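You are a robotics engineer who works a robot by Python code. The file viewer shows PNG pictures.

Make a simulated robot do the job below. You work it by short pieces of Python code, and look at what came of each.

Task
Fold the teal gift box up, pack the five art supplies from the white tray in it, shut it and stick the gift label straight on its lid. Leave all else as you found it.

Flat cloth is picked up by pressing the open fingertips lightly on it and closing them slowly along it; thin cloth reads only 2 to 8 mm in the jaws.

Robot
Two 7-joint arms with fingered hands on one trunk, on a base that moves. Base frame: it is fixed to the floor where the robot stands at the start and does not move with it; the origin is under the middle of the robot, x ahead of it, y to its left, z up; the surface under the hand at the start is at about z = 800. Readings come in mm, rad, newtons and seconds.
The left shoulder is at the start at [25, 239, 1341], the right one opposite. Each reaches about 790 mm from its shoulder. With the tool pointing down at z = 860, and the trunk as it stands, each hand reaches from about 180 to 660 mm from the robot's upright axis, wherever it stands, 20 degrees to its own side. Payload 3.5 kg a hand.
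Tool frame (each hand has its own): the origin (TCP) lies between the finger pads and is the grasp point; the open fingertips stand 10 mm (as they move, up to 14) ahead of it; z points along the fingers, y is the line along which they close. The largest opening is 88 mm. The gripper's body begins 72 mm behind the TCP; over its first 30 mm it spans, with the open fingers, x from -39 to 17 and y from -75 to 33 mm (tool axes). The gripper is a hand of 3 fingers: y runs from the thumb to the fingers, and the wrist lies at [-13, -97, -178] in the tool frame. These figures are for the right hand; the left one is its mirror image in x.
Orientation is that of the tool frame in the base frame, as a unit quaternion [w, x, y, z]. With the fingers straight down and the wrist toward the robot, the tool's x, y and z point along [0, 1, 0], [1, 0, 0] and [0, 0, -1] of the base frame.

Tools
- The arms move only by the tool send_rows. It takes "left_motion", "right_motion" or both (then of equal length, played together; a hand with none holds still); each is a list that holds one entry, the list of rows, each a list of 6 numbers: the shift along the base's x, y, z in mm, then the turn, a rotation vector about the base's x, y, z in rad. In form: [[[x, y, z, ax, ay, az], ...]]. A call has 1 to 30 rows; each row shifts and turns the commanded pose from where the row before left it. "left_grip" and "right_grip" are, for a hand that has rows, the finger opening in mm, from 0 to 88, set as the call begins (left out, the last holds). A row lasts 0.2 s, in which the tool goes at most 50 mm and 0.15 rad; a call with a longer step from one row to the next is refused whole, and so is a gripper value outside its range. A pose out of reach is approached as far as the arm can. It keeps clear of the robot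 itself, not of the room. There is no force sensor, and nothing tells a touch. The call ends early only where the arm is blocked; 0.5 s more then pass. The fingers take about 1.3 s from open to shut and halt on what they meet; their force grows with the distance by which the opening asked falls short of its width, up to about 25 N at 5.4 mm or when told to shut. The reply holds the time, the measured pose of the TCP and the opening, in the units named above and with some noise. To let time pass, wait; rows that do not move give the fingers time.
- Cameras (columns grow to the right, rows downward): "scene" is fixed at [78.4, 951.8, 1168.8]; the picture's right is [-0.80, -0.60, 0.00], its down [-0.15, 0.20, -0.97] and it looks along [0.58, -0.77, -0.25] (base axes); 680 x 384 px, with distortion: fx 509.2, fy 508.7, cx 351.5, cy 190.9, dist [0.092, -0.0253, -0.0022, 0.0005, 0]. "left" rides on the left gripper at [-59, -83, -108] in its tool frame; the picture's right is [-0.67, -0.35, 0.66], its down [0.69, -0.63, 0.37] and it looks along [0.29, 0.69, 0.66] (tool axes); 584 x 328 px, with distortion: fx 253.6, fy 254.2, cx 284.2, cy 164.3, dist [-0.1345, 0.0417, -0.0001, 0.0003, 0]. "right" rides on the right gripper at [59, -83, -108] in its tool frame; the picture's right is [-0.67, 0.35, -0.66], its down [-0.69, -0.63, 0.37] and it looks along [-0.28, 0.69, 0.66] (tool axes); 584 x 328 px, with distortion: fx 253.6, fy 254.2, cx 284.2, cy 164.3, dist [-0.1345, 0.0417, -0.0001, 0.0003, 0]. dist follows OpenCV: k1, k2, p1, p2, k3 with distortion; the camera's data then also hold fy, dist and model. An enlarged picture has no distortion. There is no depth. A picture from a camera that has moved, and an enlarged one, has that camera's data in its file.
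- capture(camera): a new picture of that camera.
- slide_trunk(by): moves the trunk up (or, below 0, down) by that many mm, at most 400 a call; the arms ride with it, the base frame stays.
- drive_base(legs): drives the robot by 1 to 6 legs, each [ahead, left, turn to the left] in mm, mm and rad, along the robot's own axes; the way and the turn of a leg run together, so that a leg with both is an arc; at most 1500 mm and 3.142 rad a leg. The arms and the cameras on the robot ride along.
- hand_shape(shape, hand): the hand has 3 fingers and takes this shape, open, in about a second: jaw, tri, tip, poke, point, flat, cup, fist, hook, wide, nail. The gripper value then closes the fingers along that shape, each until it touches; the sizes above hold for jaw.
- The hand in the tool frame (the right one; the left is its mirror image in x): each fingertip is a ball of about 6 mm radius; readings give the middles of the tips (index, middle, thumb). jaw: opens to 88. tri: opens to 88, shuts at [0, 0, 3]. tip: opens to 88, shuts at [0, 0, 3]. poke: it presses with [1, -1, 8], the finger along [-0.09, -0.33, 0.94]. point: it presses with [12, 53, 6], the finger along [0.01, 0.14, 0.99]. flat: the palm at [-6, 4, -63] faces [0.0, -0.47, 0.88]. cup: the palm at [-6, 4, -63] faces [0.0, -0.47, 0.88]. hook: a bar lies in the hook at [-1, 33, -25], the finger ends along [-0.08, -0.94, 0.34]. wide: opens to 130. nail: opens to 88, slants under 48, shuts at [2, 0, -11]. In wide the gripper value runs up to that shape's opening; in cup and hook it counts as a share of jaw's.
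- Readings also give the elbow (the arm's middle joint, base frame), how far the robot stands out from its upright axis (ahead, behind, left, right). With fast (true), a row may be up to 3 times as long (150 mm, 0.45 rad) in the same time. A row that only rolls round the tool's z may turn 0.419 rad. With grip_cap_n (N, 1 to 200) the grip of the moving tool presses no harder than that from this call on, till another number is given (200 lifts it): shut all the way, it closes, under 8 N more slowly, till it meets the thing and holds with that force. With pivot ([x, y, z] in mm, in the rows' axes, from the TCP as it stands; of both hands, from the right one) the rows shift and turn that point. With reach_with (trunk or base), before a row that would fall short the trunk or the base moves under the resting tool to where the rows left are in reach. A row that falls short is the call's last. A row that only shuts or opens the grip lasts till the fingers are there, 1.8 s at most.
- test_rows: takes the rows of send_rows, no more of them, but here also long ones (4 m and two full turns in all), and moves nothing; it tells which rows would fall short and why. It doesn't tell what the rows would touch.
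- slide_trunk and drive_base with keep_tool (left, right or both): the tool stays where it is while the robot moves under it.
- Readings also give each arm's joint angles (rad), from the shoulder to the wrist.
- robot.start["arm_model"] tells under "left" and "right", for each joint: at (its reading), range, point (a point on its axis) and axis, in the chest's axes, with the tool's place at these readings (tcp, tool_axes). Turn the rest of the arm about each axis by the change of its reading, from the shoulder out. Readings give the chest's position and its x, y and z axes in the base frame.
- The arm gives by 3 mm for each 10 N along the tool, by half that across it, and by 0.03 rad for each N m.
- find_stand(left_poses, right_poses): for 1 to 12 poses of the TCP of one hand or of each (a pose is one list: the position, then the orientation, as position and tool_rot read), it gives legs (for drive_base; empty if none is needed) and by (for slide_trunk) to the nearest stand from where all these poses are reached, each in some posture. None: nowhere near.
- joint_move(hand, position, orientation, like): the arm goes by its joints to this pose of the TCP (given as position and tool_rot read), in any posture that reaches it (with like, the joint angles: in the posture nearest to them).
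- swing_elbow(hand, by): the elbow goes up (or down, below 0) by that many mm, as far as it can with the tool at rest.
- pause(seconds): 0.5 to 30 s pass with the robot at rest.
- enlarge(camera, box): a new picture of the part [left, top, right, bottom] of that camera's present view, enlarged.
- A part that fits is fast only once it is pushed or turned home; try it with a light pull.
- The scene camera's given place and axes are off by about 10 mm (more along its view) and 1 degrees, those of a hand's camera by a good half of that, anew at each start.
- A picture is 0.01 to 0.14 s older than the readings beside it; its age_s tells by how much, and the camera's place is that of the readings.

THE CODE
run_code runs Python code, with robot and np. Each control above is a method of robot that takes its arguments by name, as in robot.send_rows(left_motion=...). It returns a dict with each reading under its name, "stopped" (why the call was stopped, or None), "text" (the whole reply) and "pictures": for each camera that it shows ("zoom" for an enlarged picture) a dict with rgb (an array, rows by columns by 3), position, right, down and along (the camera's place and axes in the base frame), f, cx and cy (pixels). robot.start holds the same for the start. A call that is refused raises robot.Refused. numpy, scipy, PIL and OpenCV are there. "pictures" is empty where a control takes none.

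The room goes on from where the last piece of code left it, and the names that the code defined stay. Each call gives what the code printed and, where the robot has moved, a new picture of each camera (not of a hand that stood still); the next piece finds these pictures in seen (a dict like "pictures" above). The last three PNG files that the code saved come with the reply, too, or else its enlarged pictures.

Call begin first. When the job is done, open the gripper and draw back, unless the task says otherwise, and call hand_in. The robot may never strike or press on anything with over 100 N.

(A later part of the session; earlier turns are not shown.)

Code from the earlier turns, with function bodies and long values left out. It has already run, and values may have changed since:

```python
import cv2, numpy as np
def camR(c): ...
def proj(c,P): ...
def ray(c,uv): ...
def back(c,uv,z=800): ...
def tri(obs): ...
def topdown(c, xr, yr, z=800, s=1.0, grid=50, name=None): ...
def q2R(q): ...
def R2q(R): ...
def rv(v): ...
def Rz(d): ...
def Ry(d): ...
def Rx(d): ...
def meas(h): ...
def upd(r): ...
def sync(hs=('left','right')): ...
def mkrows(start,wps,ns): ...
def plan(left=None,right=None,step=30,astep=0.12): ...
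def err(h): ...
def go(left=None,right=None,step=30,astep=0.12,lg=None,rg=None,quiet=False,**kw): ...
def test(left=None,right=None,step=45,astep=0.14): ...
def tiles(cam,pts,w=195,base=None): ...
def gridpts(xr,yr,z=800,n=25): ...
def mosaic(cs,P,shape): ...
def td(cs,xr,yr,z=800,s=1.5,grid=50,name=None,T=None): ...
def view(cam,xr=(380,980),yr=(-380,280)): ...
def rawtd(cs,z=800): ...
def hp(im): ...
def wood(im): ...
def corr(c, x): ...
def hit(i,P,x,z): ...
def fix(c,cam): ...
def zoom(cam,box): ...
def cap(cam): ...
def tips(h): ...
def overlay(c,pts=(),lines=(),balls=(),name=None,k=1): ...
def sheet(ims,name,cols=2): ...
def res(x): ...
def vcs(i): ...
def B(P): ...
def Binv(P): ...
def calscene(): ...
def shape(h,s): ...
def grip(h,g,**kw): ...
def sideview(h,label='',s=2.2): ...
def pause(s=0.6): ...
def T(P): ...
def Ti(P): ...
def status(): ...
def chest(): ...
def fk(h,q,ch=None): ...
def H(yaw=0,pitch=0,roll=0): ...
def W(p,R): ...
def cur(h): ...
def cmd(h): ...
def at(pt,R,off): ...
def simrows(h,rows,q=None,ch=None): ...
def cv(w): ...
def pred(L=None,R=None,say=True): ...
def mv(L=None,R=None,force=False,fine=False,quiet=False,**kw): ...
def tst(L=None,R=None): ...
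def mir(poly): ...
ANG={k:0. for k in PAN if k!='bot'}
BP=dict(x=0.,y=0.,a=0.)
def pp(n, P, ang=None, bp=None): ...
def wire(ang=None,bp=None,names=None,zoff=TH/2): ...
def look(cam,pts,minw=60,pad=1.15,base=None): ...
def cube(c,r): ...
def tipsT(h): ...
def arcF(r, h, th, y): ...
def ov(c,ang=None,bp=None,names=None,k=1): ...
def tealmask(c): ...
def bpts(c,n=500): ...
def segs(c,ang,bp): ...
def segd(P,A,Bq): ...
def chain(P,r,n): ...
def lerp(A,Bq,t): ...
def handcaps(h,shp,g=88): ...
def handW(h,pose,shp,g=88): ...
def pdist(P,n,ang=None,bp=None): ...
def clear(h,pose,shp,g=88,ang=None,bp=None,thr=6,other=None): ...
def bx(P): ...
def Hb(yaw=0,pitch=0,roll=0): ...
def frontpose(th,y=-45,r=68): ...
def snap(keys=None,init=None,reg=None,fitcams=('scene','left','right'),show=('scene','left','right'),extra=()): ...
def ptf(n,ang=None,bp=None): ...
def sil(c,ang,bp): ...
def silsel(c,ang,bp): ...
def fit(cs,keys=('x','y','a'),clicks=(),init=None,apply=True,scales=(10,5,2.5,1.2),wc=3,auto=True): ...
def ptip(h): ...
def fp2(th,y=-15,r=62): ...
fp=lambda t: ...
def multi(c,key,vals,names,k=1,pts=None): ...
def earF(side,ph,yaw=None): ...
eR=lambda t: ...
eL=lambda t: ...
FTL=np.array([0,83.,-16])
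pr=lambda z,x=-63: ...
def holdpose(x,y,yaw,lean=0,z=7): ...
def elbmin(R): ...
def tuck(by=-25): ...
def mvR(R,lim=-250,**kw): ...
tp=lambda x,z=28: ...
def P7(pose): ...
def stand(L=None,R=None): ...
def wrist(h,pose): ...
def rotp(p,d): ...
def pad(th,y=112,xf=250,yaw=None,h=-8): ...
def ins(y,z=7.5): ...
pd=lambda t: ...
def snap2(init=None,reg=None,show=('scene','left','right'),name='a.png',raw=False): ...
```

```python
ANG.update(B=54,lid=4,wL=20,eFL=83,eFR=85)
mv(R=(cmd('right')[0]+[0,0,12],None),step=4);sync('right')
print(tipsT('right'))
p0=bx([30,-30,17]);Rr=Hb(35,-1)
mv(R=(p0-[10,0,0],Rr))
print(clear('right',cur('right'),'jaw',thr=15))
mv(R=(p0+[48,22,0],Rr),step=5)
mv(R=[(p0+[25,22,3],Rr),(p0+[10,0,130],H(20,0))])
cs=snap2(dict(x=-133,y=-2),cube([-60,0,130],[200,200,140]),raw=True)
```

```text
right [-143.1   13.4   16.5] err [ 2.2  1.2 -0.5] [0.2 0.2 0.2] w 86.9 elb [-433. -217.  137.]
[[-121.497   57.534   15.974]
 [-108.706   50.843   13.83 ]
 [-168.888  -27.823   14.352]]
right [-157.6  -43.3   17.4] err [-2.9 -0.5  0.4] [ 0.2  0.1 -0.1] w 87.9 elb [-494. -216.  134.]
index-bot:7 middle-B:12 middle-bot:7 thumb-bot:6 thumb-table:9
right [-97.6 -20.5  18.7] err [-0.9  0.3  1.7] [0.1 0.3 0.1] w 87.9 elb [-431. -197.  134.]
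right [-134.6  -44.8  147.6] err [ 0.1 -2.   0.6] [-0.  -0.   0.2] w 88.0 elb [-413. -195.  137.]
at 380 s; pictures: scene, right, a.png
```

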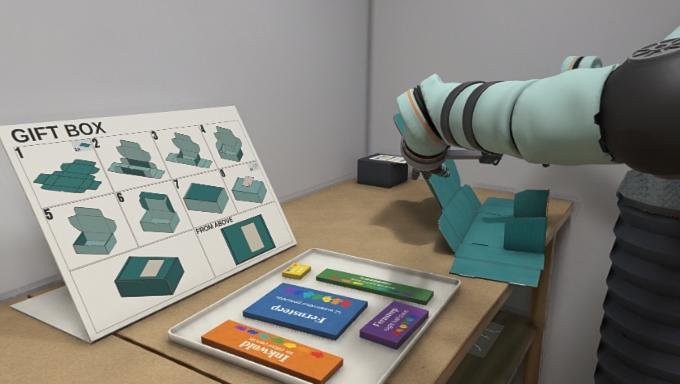

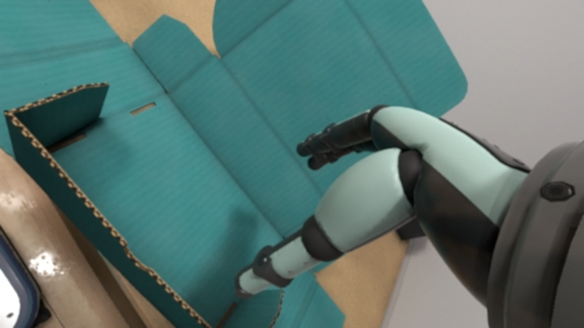

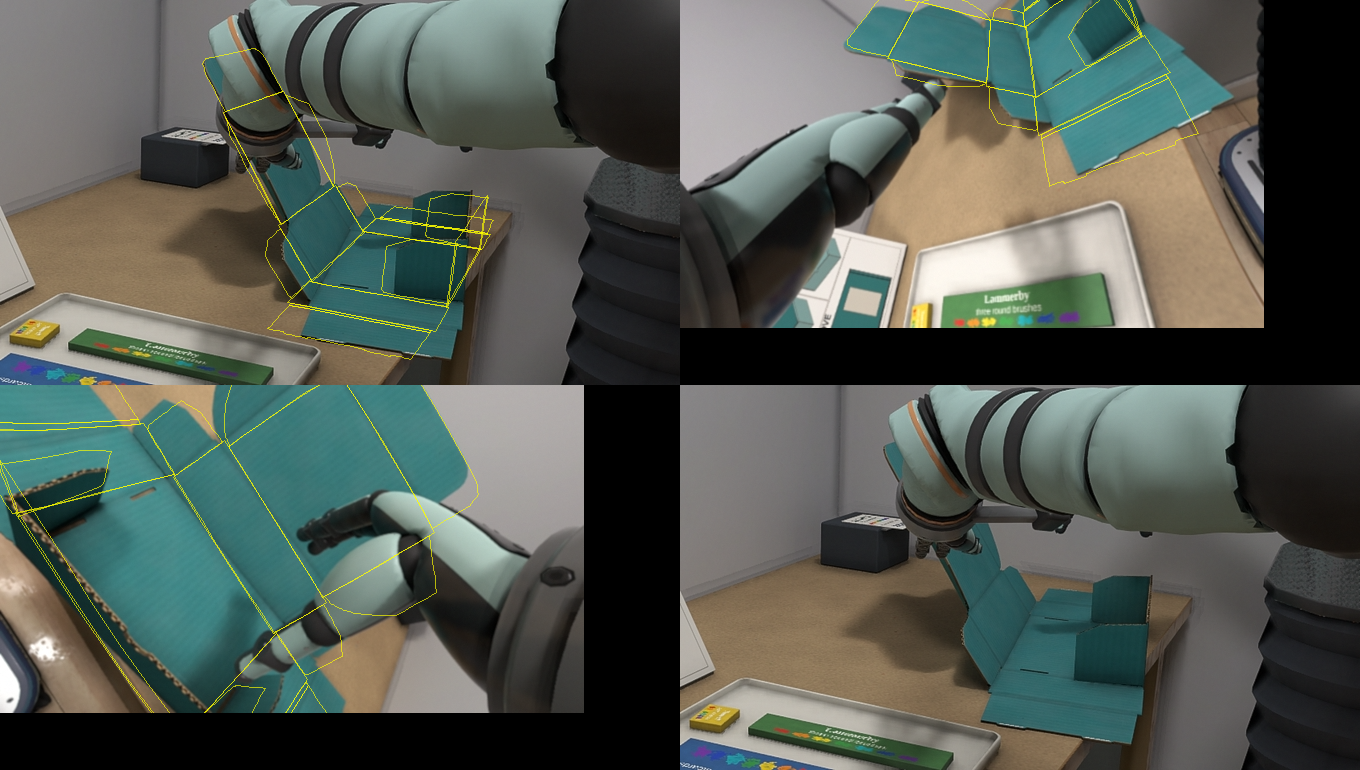

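```python
c,d,e=cs['scene'],cs['left'],cs['right']
fit([],('x','y','a'),init=dict(a=10),clicks=[(c,'IL',(70.5,269,1.5),(301,336)),(c,'IL',(-70.5,269,1.5),(451,358)),(d,'IL',(70.5,269,1.5),(398,173)),(d,'IL',(-70.5,269,1.5),(551,96)),(e,'bot',(56,109,1.5),(155,104)),(e,'bot',(25,109,1.5),(130,112))])
fit([e,d],('B','lid'),scales=(4,2,1))
sheet([ov(cs[k]) for k in cs],'a.png')
for hp_ in [(0,-225,15),(0,-228,22),(-5,-215,30)]:
    P=holdpose(*hp_);print(hp_,wrist('right',P).round())
    for th in(100,120,133): print('  ',th,clear('right',P,'jaw',88,{'B':th,'lid':18},thr=12))
    pred(R=[(P[0]+[0,0,110],P[1]),P])
```

```text
fit {'x': -128.0, 'y': -12.5, 'a': 10.5} median 1.97
fit {'B': 52.8, 'lid': 5.0} median 4.38
(0, -225, 15) [-172. -289.  183.]
   100 cuff-wall:17 index-IR:-3 index-SR:11 index-tR:5 middle-IR:-3 thumb-IR:-4 thumb-table:-1
   120 cuff-wall:17 index-IR:-3 index-SR:11 index-tR:5 middle-IR:-3 thumb-IR:-4 thumb-table:-1
   133 cam-wR:9 cuff-wall:17 index-IR:-3 index-SR:11 index-tR:5 middle-IR:-3 thumb-IR:-4 thumb-table:-1
pred right elbow end [-453. -237.  145.] min y -284.0 min z 140.0 q [ 0.04  0.35  0.24  1.76  1.16 -1.48 -0.18] short 0.0 FLAG
(0, -228, 22) [-164. -301.  183.]
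   100 cuff-wall:5 index-IR:-3 index-SR:9 index-tR:2 middle-IR:-3 thumb-IR:-4 thumb-table:-1
   120 cuff-wall:5 index-IR:-3 index-SR:9 index-eBR:12 index-tR:2 middle-IR:-3 thumb-IR:-4 thumb-table:-1
   133 cuff-wall:5 index-IR:-3 index-SR:9 index-eBR:12 index-tR:2 middle-IR:-3 thumb-IR:-4 thumb-table:-1
pred right elbow end [-444. -241.  148.] min y -290.0 min z 141.0 q [ 0.07  0.37  0.26  1.71  1.27 -1.55 -0.3 ] short 0.0 FLAG
(-5, -215, 30) [-161. -300.  183.]
   100 cuff-wall:6 index-IR:5 index-SR:-3 index-tR:-1 middle-IR:-3 middle-SR:2 middle-tR:-3 thumb-IR:-4 thumb-table:-1
   120 cuff-wall:6 index-IR:5 index-SR:-3 index-eBR:5 index-tR:-1 middle-IR:-3 middle-SR:2 middle-eBR:8 middle-tR:-3 thumb-IR:-4 thumb-table:-1
   133 cuff-wall:6 index-IR:5 index-SR:-3 index-eBR:-7 index-tR:-1 middle-IR:-3 middle-SR:2 middle-eBR:7 middle-tR:-3 thumb-IR:-4 thumb-table:-1
pred right elbow end [-442. -242.  148.] min y -294.0 min z 141.0 q [ 0.07  0.37  0.25  1.7   1.36 -1.62 -0.39] short 0.0 FLAG
at 380 s; pictures: a.png
```

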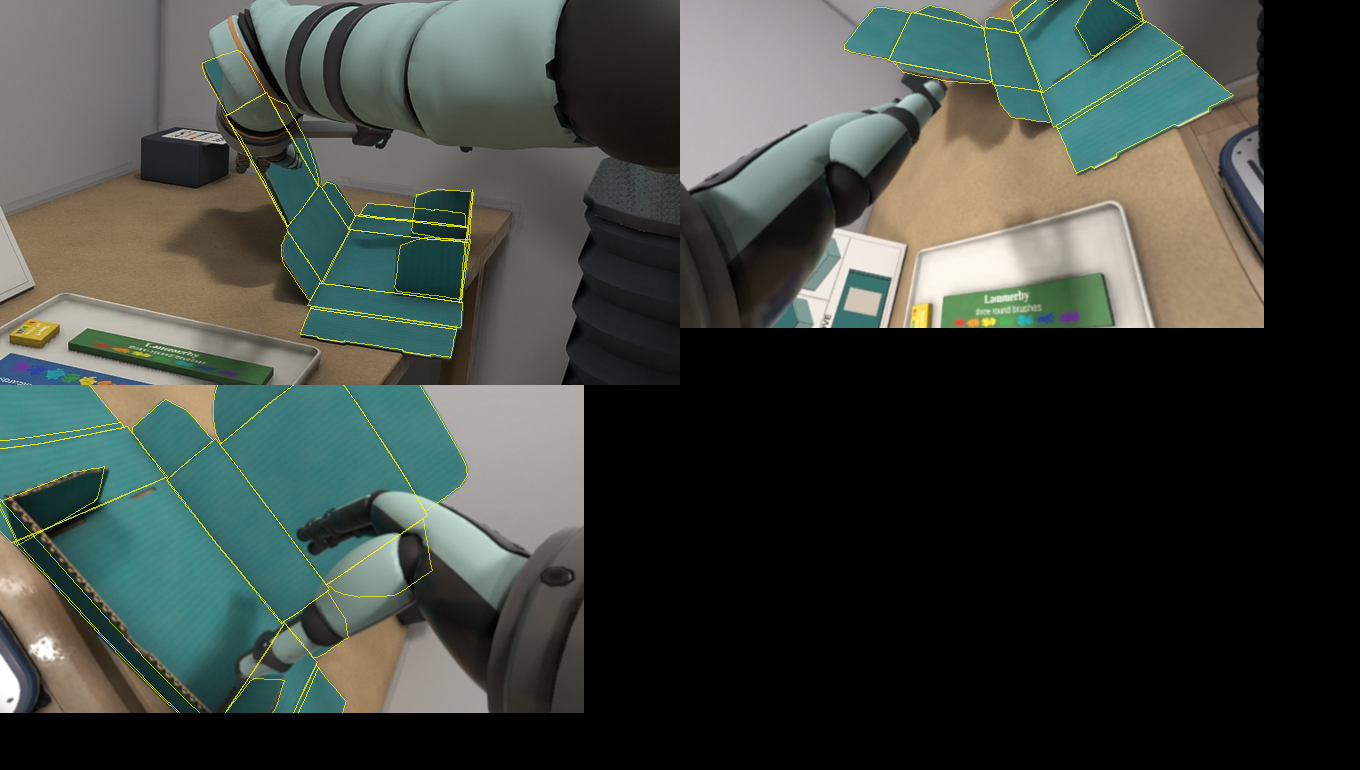

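```python
holdR=holdpose(0,-226,14,0,z=6)
mvR([(bx([-10,-190,115]),H(5,0)),(bx([0,-226,50]),H(12,0)),(holdR[0]+[0,0,14],holdR[1])],fine=True,lim=-255)
mv(R=holdR,step=4);status()
def pad(th,y=100,xf=262,h=-8):
    yaw=np.interp(th,[40,80],[-88,-100]);roll=np.interp(th,[40,120],[15,50])
    return at(pp('lid',[xf,y,h],{'B':th,'lid':np.interp(th,[52,85],[5,18])}),Rz(BP['a'])@Ry(-roll)@H(yaw,-30),FTL)
for th in(45,60,90,110,133): print(th,pad(th)[0].round(),clear('left',pad(th),'flat',0,{'B':max(th,53),'lid':np.interp(th,[52,85],[5,18]),'wL':20 if th<55 else 42},thr=12))
pred(L=[pad(40,y=215),pad(40)]+[pad(t) for t in(60,90,110,133)])
```

```text
tuck [-447. -257.  152.] -> [-437. -209.  139.]
right [ -86.7 -234.7   20.3] err [ 0.2 -0.   0.3] [0.1 0.  0.5] w 88.0 elb [-454. -239.  147.]
right [ -88.  -233.4   10.5] err [-1.2  1.3  4.5] [ 0.2 -0.5  0.4] w 88.0 elb [-456. -236.  141.]
left tcpT [-98.4 359.8 138.6] elbowT [-391.  626.  329.] q [0.325, 1.237, -0.487, 2.004, 1.834, -0.899, -0.332] flat 80.5
right tcpT [ -88.  -233.4   10.5] elbowT [-456. -236.  141.] q [0.037, 0.344, 0.246, 1.77, 1.152, -1.482, -0.175] jaw 88.0
baseT [-505.  115.] out [482.0, 254.0, 590.0, 454.0] rightmost -339 chest [-516.  114.  428.] [-303.0, 152.0]
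45 [ 61. 189.  81.] 
60 [ 28. 183. 118.] index-lid:-6 index-wL:-5 middle-lid:7 middle-wL:7 thumb-wL:8
90 [-68. 164. 147.] index-lid:-6 index-wL:-5 middle-lid:10 middle-wL:11 thumb-wL:9
110 [-122.  154.  134.] index-lid:-6 index-wL:-5 middle-lid:10 middle-wL:12 thumb-wL:8
133 [-176.  144.   90.] index-lid:-6 index-wL:-5 middle-lid:10 middle-wL:12 thumb-wL:9
pred left elbow end [-448.  518.  173.] min y 435.0 min z 173.0 q [ 0.08  0.63 -0.7   2.18  1.12 -0.7  -1.25] short 0.0
at 386 s; pictures: scene, right
```

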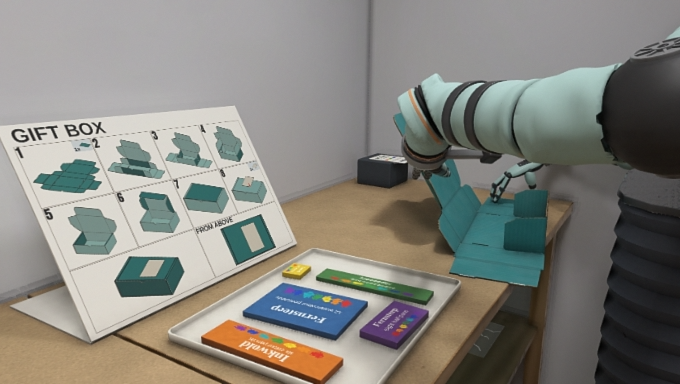

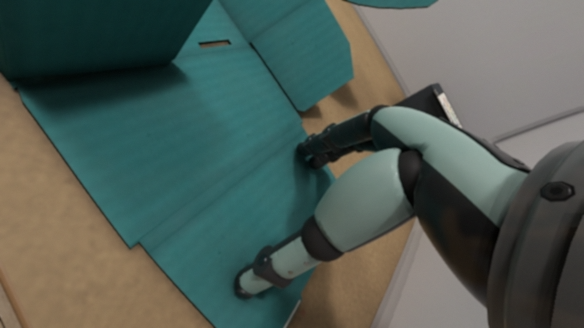

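```python
pd=lambda t,y=100:pad(t,y=y,h=-13)
mv(L=[pd(42,215),pd(42)],fine=True)
mv(L=[pd(t) for t in range(50,101,5)],step=10)
cs=snap2(dict(B=100,lid=18,wL=42),cube([-130,0,150],[150,200,160]))
```

```text
left [ 69.4 190.9  70.9] err [0.4 0.3 0.6] [-0.1 -0.1 -0.1] w 80.5 elb [-258.  433.  222.]
left [-91.9 161.1 145.8] err [-0.4  1.2  0.6] [-0.2 -0.1  0.2] w 80.5 elb [-357.  523.  204.]
at 395 s; pictures: scene, right, left, a.png
```

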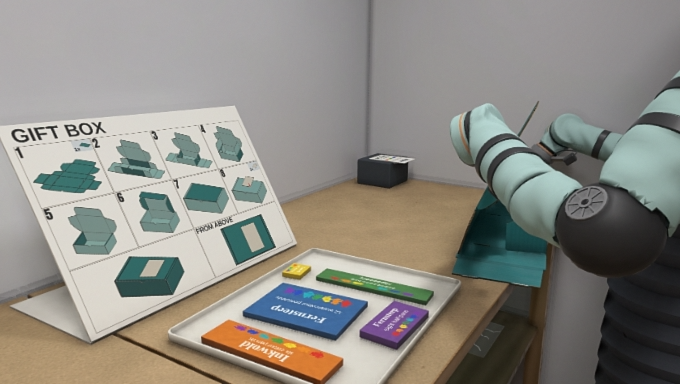

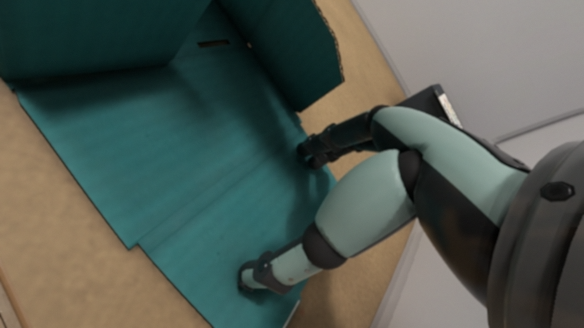

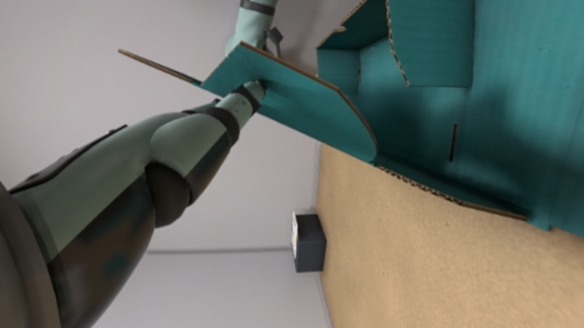

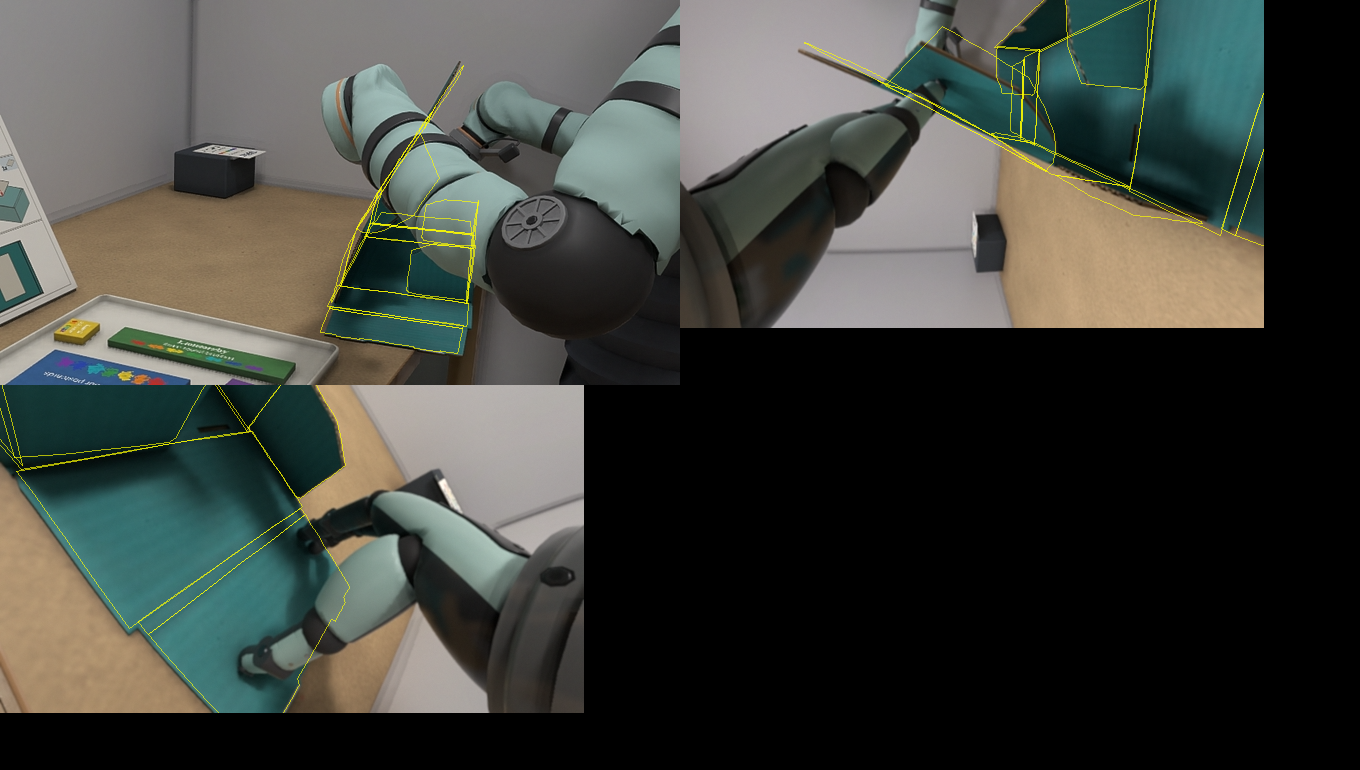

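```python
mv(L=[pd(t) for t in (105,110,115,120,125,129,132)],step=10)
d1=cap('left');e1=cap('right');i=[ov(d1,dict(B=133,lid=13)),ov(e1,dict(B=133,lid=13))]
mv(L=[pd(t) for t in range(125,69,-10)],step=12)
d2=cap('left');e2=cap('right')
sheet(i+[ov(d2,dict(B=92,lid=4,wL=25)),ov(e2,dict(B=92,lid=4))],'a.png')
```

```text
left [-171.5  144.7   99.1] err [ 0.2 -0.4  2.1] [-0.2 -0.   0.2] w 0.0 elb [-446.  513.  170.]
left [-12.5 174.6 142.8] err [ 1.2 -0.   1.1] [-0.1  0.1  0. ] w 80.6 elb [-295.  502.  228.]
at 404 s; pictures: scene, left, a.png
```

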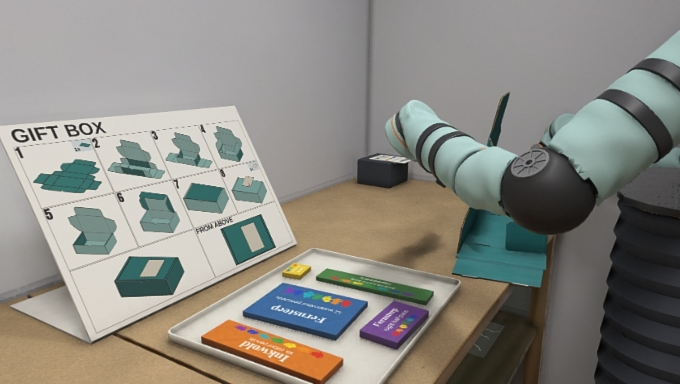

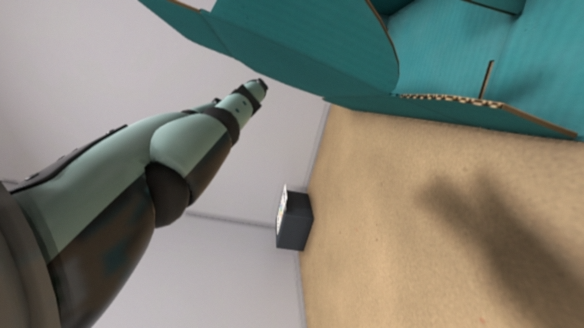

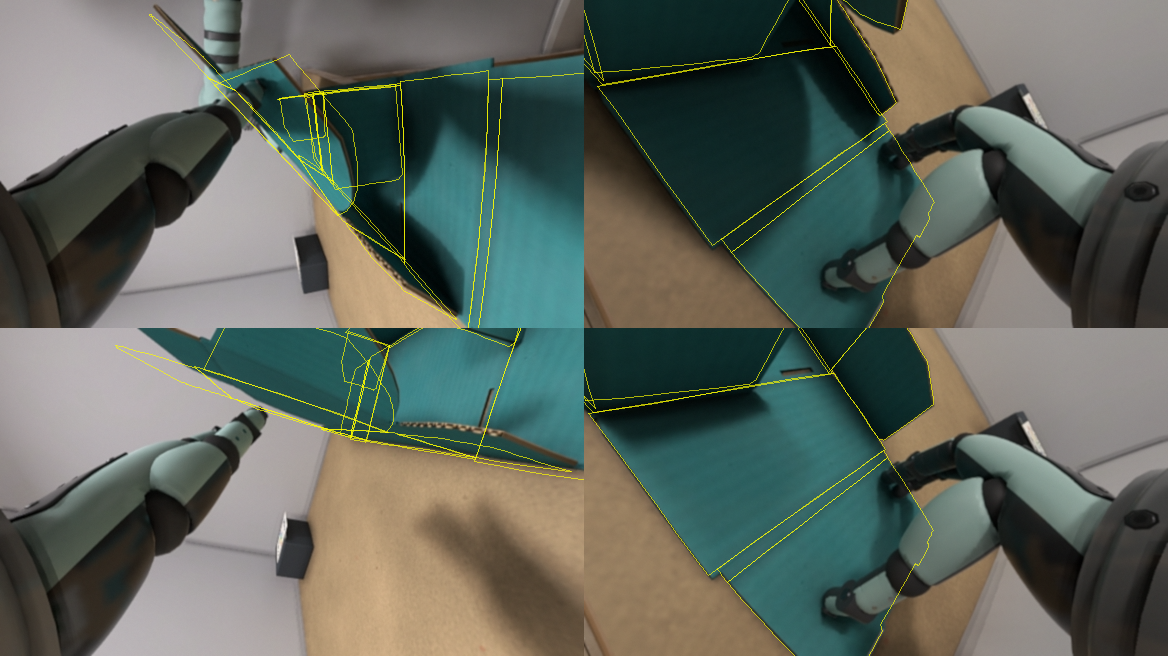

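```python
ANG.update(B=92,lid=8,wL=24)
mv(L=[pd(75,215),at([-90,300,180],H(-60,-10),FTL)],step=25)
shape('left','jaw');sync('left')
mv(L=([-190,230,170],H(-20,0)))
mv(R=(cmd('right')[0]+[0,0,22],None),step=6);sync('right')
mvR([(bx([-30,-200,70]),H(10,0)),(bx([-60,-170,130]),H(10,0))],lim=-255)
cs=snap2(None,cube([-110,0,150],[150,270,160]),raw=True);status()
```

```text
left [-128.6  369.2  151.3] err [0.8 0.8 1.5] [-0.1 -0.2 -0. ] w 80.6 elb [-416.  642.  357.]
pred left elbow end [-372.  476.  167.] min y 476.0 min z 167.0 q [ 0.31  0.49 -0.56  2.51  1.17 -2.35  1.49] short 17.3 FLAG
Traceback (most recent call last):
  File "code89", line 5, in <module>
    mv(L=([-190,230,170],H(-20,0)))
    ~~^^^^^^^^^^^^^^^^^^^^^^^^^^^^^
  File "code22", line 33, in mv
    if not pred(L,R,False) and not force: raise RuntimeError('guard')
                                          ^^^^^^^^^^^^^^^^^^^^^^^^^^^
RuntimeError: guard
at 410 s; pictures: scene, left
```

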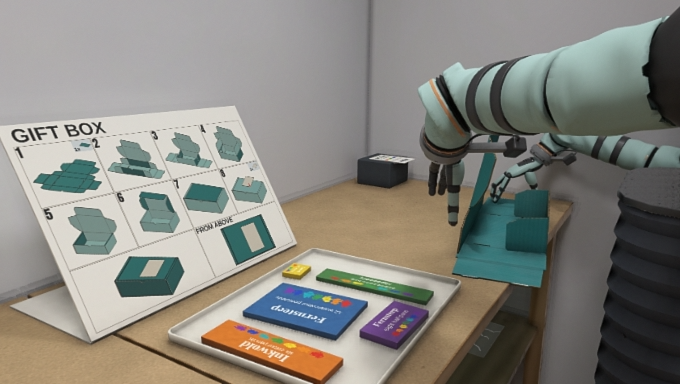

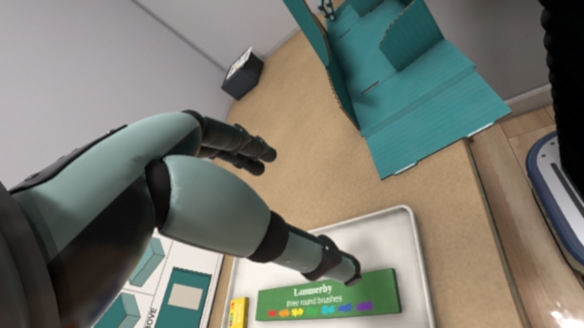

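```python
mv(R=(cmd('right')[0]+[0,0,22],None),step=6);sync('right')
mvR([(bx([-10,-205,45]),H(10,0))],lim=-255)
upd(robot.slide_trunk(by=55));sync();status()
upd(robot.drive_base(legs=[[-45,0,0]]));sync()
mv(L=([-190,230,170],H(-20,0)))
cs=snap2(None,cube([-110,0,150],[150,270,160]),raw=True);status()
```

```text
right [ -86.6 -234.3   28.3] err [0.3 0.4 0.3] [0.1 0.  0.4] w 83.1 elb [-453. -244.  146.]
right [-102.  -215.7   45.7] err [-1.5  0.2  0.7] [-0.1 -0.2 -0.3] w 83.1 elb [-471. -210.  136.]
STOPPED: the arm was blocked; the commanded pose is now the measured one
left tcpT [-126.6  368.1  206.8] elbowT [-418.  642.  417.] q [0.269, 1.363, -0.51, 2.082, 1.887, -0.801, -0.37] jaw 85.7
right tcpT [-101.6 -212.4   99.8] elbowT [-475. -294.  228.] q [-0.028, 0.586, -0.035, 1.974, 0.955, -1.403, 0.478] jaw 83.1
baseT [-505.  115.] out [470.0, 254.0, 599.0, 476.0] rightmost -361 chest [-525.  113.  481.] [-358.0, 96.0]
STOPPED: stopped in leg 1: the robot was blocked; the commanded pose is now the measured one
left [-190.8  232.6  170.1] err [-0.8  2.6  0.1] [-0.2 -0.1 -0.2] w 85.7 elb [-383.  540.  284.]
left tcpT [-190.8  232.6  170.1] elbowT [-383.  540.  284.] q [0.464, 0.778, -0.826, 2.335, 0.918, -1.742, 1.417] jaw 85.7
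right tcpT [-142.9 -212.   100.7] elbowT [-518. -295.  232.] q [-0.03, 0.586, -0.033, 1.976, 0.955, -1.403, 0.476] jaw 83.1
baseT [-548.  115.] out [470.0, 246.0, 498.0, 476.0] rightmost -361 chest [-567.  113.  481.] [-356.0, 98.0]
at 420 s; pictures: scene, right, left, a.png
```

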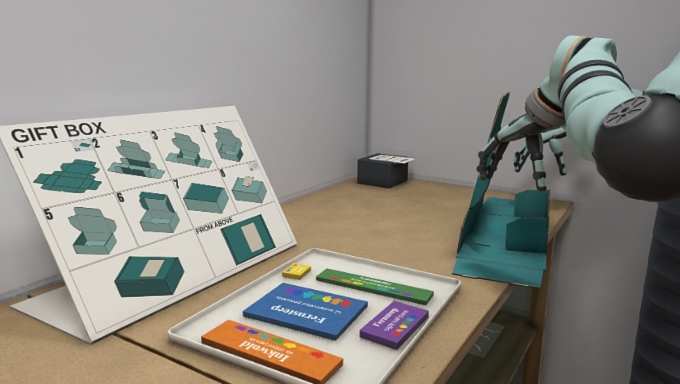

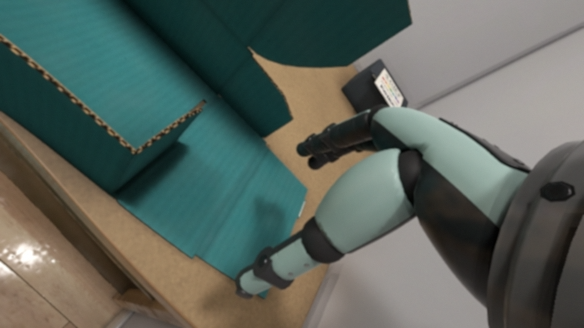

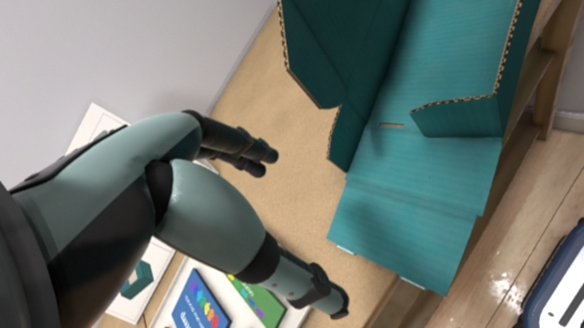

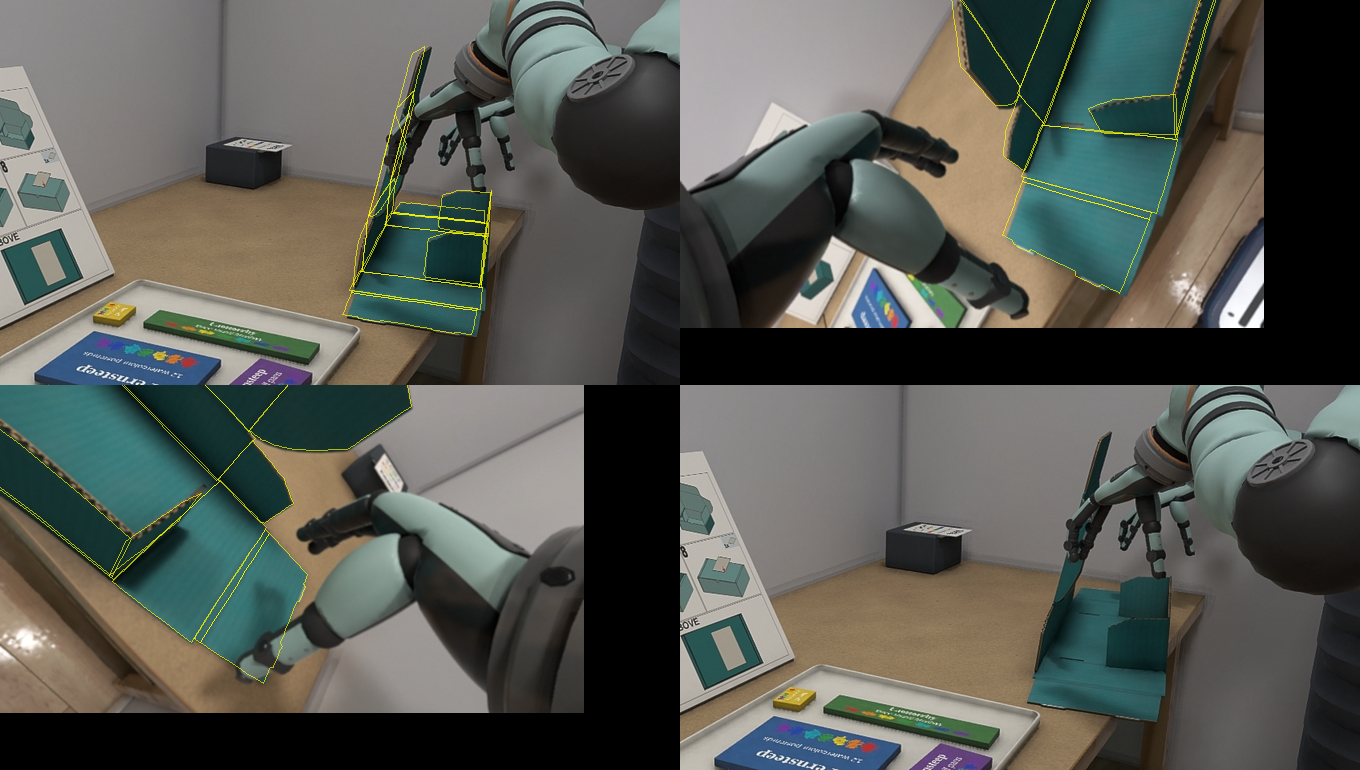

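```python
tuck(-30);tuck(-20)
def drive(ax,ly,turn=0):
    r=upd(robot.drive_base(legs=[[ax,ly,turn]]));sync()
    if r.get('stopped'): status();raise RuntimeError('drive stopped')
mv(R=([-170,-215,120],None))
drive(0,35);status()
cs=snap2(dict(x=-129.5,y=-13,a=10.8,lid=9),cube([-110,0,150],[150,270,160]))
```

```text
tuck [-518. -295.  232.] -> [-513. -237.  203.]
tuck [-513. -237.  203.] -> [-501. -179.  184.]
right [-169.9 -215.9  120.7] err [ 0.1 -0.9  0.7] [-0.3  0.  -0.2] w 83.1 elb [-526. -209.  190.]
left tcpT [-190.4  268.6  169.7] elbowT [-384.  571.  287.] q [0.464, 0.778, -0.826, 2.334, 0.916, -1.738, 1.414] jaw 85.7
right tcpT [-169.5 -177.2  121.9] elbowT [-528. -177.  188.] q [-0.061, 0.255, 0.236, 2.103, 0.986, -1.714, 0.286] jaw 83.1
baseT [-548.  146.] out [443.0, 246.0, 501.0, 411.0] rightmost -265 chest [-567.  151.  482.] [-357.0, 98.0]
at 424 s; pictures: scene, right, left, a.png
```

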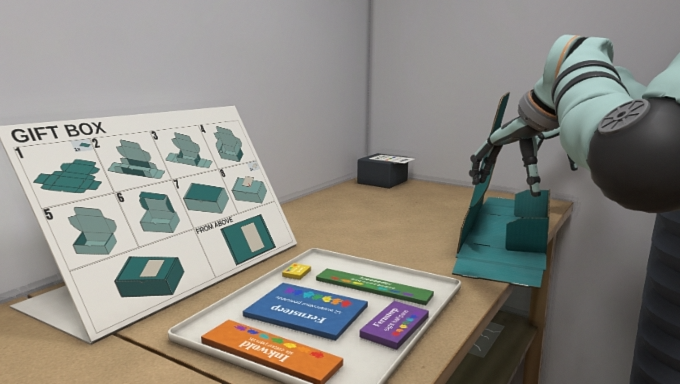

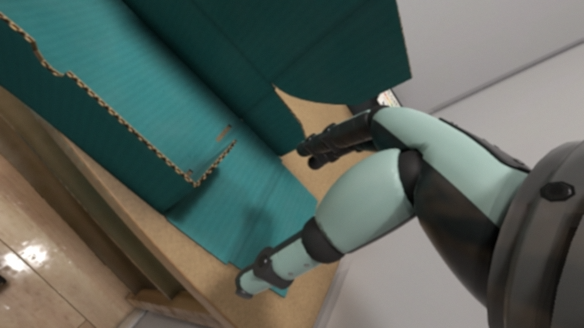

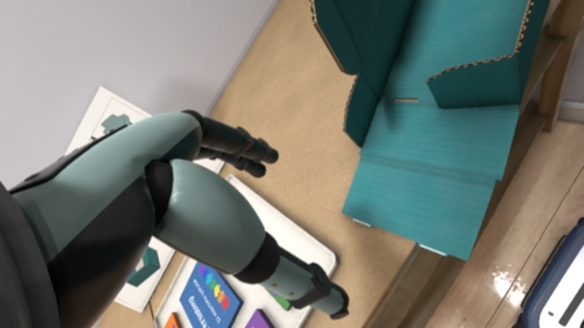

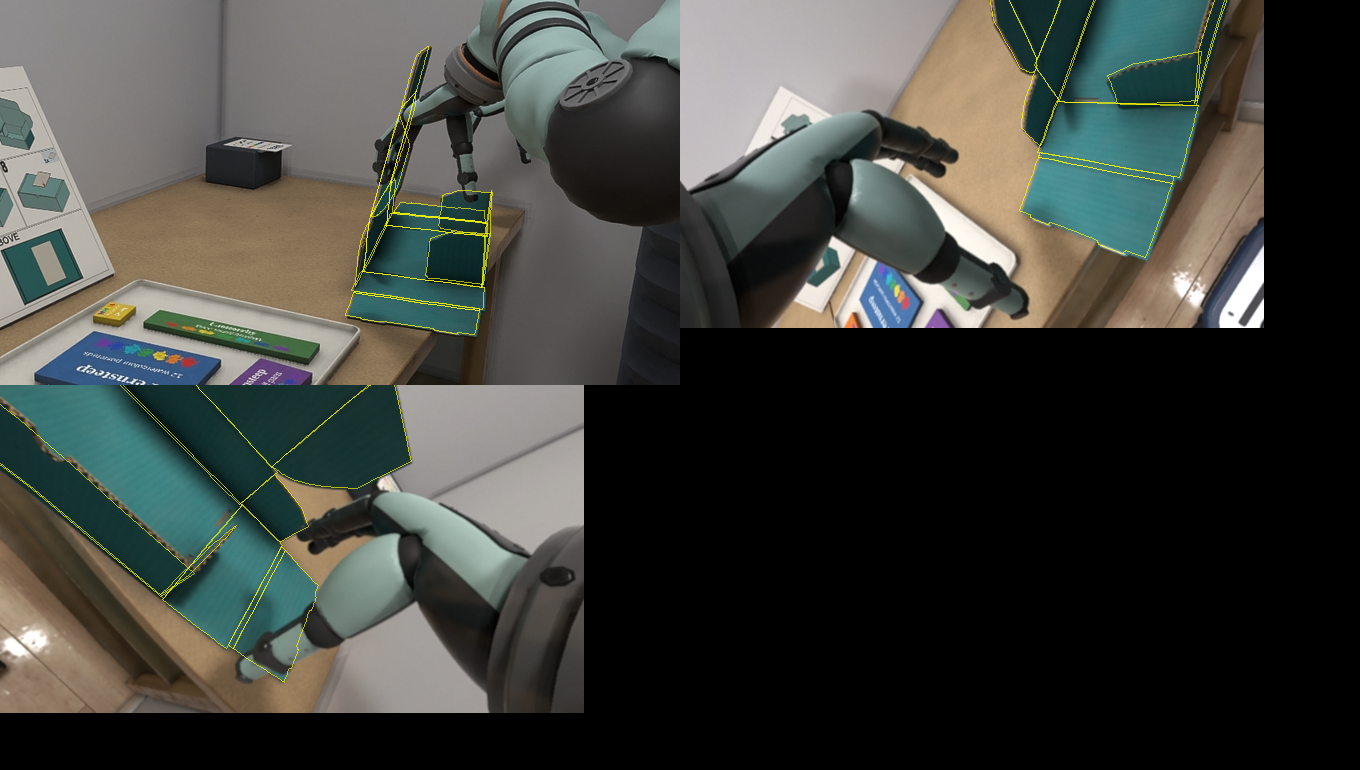

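```python
JI=np.array([5,48.7,2.])
def jidx(h): return JI*[-1 if h=='left' else 1,1,1]
def earB(side,ph):
    s_=1 if side=='L' else -1;h='left' if side=='L' else 'right'
    r=np.interp(ph,[0,50,90],[30,42,46]);l=np.interp(ph,[0,90],[54,52]);pitch=np.interp(ph,[0,60],[10,0]);yaw=np.interp(ph,[0,100],[25,45])*-s_
    return at(pp('eB'+side,[76+r,s_*(112.5+l),-8],{'eB'+side:ph,'B':90}),Hb(yaw,pitch),jidx(h))
holdL=(bx([19,45,7]),Hb(-20,-1))
print(clear('left',holdL,'jaw',thr=10));print(clear('left',(bx([-14,45,60]),holdL[1]),'jaw',thr=14));print(clear('left',(bx([-22,45,110]),holdL[1]),'jaw',thr=14))
for ph in(-15,0,20,40,60,90,110,132): print(ph,earB('R',ph)[0].round(),clear('right',earB('R',ph),'jaw',88,{'eBR':max(ph,0),'B':91},other=handW('left',holdL,'jaw'),thr=8))
p=earB('R',-15);pre=(p[0]+Rz(BP['a'])@[-5,-45,0],p[1]);print(clear('right',pre,'jaw',thr=15))
pred(L=[(bx([-22,45,125]),holdL[1]),holdL]);pred(R=[(pre[0]+[-60,0,20],pre[1]),pre,p]+[earB('R',t) for t in(0,30,60,90,132)])
```

```text
index-B:-1 index-bot:-3 middle-B:-6 middle-bot:-3 thumb-bot:-4 thumb-table:-1
thumb-F:10

-15 [ -39. -186.   42.] palm-wR:3
0 [ -51. -193.   42.] index-eBR:1 middle-eBR:7 palm-wR:6
20 [ -68. -198.   44.] index-eBR:1
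40 [ -84. -197.   46.] index-eBR:1
60 [ -97. -189.   46.] index-eBR:-2
90 [-108. -169.   50.] index-eBR:-5 middle-eBR:7
110 [-110. -152.   50.] index-eBR:-6 middle-eBR:1
132 [-106. -132.   50.] index-eBR:-7 middle-eBR:-6

pred left elbow end [-320.  321.  266.] min y 321.0 min z 243.0 q [ 0.79 -0.05 -1.26  1.08  0.43 -1.33  1.7 ] short 0.0 
pred right elbow end [-438. -194.  213.] min y -224.0 min z 196.0 q [ 0.22  0.36  0.1   1.49  1.39 -1.66 -0.54] short 0.0
at 424 s; pictures: none, as the robot has not moved
```

```python
holdL=(bx([14,45,6.5]),Hb(-20,-1))
mv(L=[(bx([-50,170,135]),Hb(-20,-1)),(bx([-22,45,125]),holdL[1]),(bx([-12,45,60]),holdL[1]),(bx([8,45,20]),holdL[1])],fine=True)
mv(L=[(bx([14,45,15]),holdL[1]),holdL],step=4)
mvR([(pre[0]+[-60,0,30],pre[1]),pre,p],fine=True,lim=-255)
mv(R=[earB('R',t) for t in range(-5,51,5)],step=6)
cs=snap2(dict(eBR=50,B=91),bx(cube([40,-100,50],[70,100,55])))
```

```text
left [-128.2   32.6   20.9] err [ 1.9 -0.1  0.9] [ 0.1 -0.4 -0. ] w 85.7 elb [-314.  329.  268.]
left [-122.7   35.1   11. ] err [1.5 1.3 4.5] [ 0.1 -0.7  0.2] w 85.3 elb [-314.  326.  271.]
right [ -37.1 -185.6   41.5] err [ 1.6  0.7 -0.4] [ 0.3 -0.2  0. ] w 83.1 elb [-369. -195.  242.]
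right [ -92.8 -192.7   46.1] err [-1.5  1.  -0.8] [ 0.3 -0.4  0.1] w 81.5 elb [-432. -212.  217.]
at 437 s; pictures: scene, right, left, a.png
```

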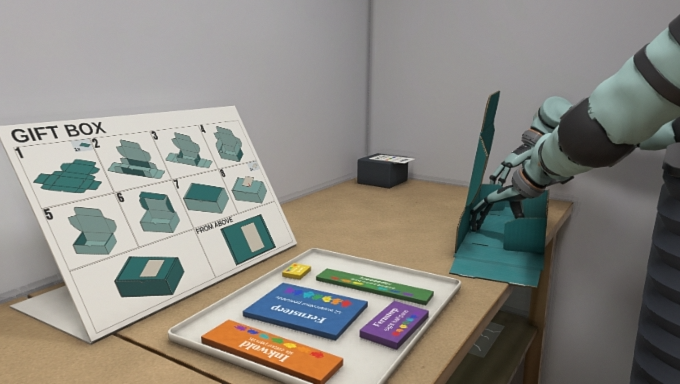

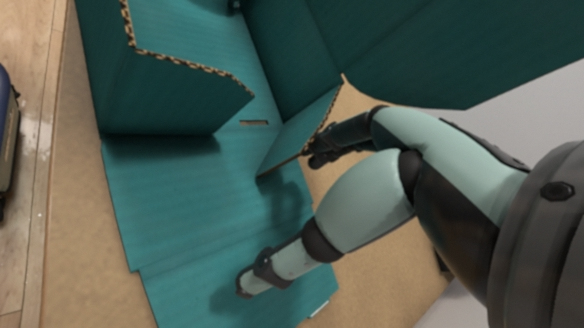

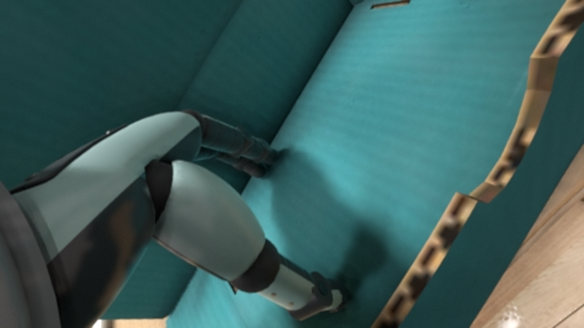

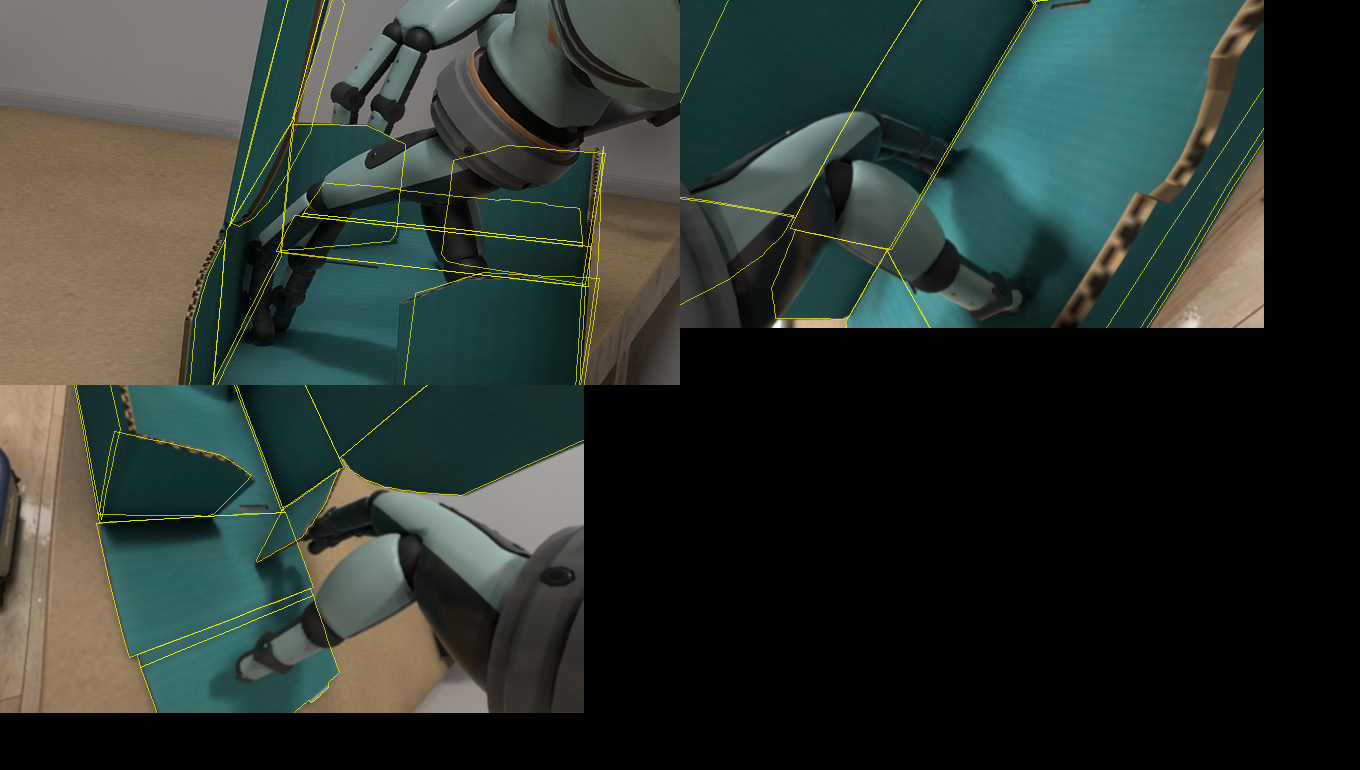

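```python
mv(R=[earB('R',t) for t in range(55,121,5)],step=8)
reg=bx(cube([40,-100,40],[45,45,42]));ptsB=[('eBR',(133,-183.5,0)),('eBR',(83,-183.5,0))]
sheet([multi(look('right',reg),'eBR',range(80,151,10),None,pts=ptsB),multi(look('scene',reg),'eBR',range(80,151,10),None,pts=ptsB)],'a.png')
```

```text
right [-108.9 -143.6   48.9] err [-0.1 -0.8 -0.6] [ 0.3 -0.1 -0.2] w 85.5 elb [-440. -203.  213.]
at 443 s; pictures: scene, right, a.png
```

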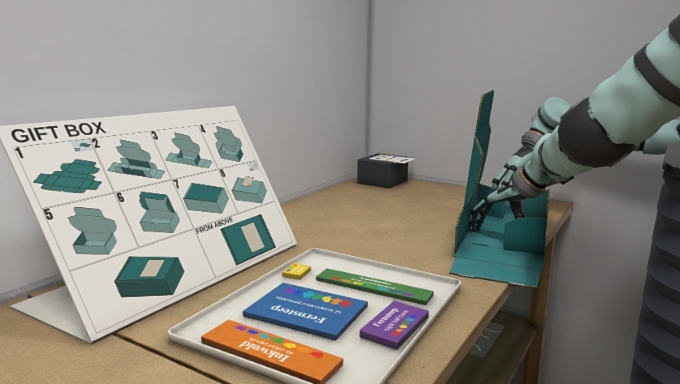

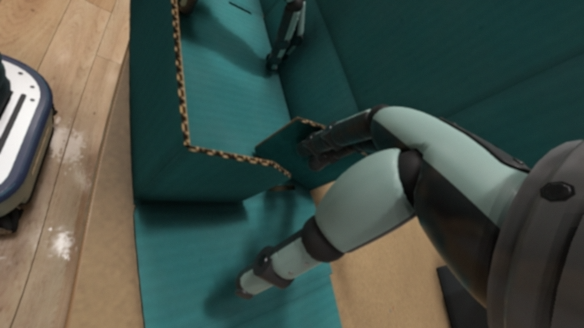

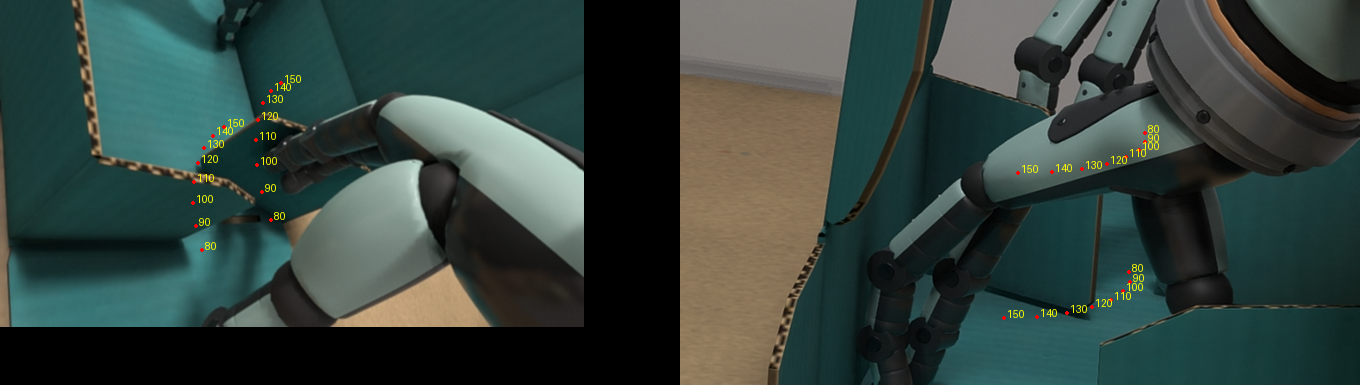

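```python
mv(R=[earB('R',t) for t in (125,130,135)],step=8)
mv(R=[earB('R',t) for t in range(125,64,-10)],step=10)
mvR([(cmd('right')[0]+Rz(BP['a'])@[-25,-15,30],None),(bx([-60,-150,130]),H(20,0))],lim=-255)
reg=bx(cube([0,-110,40],[80,30,42]))
sheet([multi(look('right',reg),'eBR',range(70,111,10),None,pts=ptsB),ov(look('scene',reg),dict(eBR=88))],'a.png')
```

```text
right [-104.7 -131.1   50.2] err [-0.2 -1.3  0.7] [ 0.3 -0.1 -0.2] w 86.0 elb [-440. -197.  213.]
right [-102.3 -184.5   48.2] err [-2.2  1.9  1.2] [ 0.6 -0.1  0.2] w 86.0 elb [-440. -214.  217.]
right [-160.4 -171.9  130.3] err [-0.1 -0.3  0.3] [ 0.1 -0.5  0.1] w 86.0 elb [-517. -203.  200.]
at 450 s; pictures: scene, right, a.png
```

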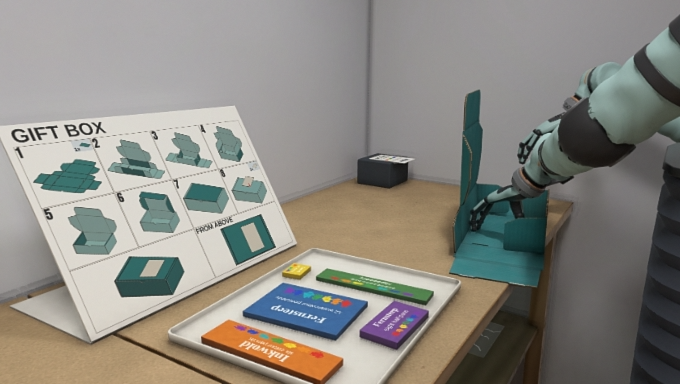

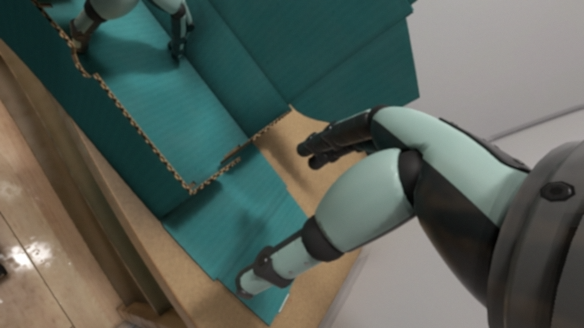

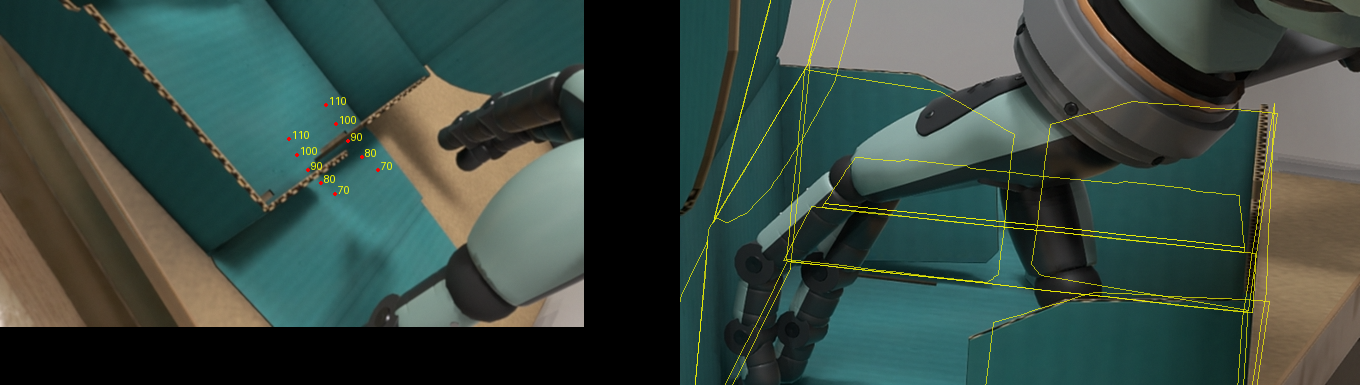

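```python
ANG.update(eBR=90)
mv(L=(cmd('left')[0]+[-3,0,14],None),step=5);sync('left')
mv(L=[(bx([-8,45,60]),None),(bx([-22,45,125]),None),(bx([-40,200,150]),Hb(-35,5))])
cs=snap2(dict(B=85),cube([-110,0,150],[150,270,160]),raw=True)
```

```text
left [-124.5   35.3   20.1] err [ 2.7  1.4 -0.4] [ 0.  -0.5  0.1] w 83.8 elb [-312.  330.  270.]
left [-210.   177.7  151.4] err [-3.7  1.8  1.4] [-0.2  0.2 -0.2] w 83.8 elb [-339.  492.  261.]
at 455 s; pictures: scene, left, a.png
```

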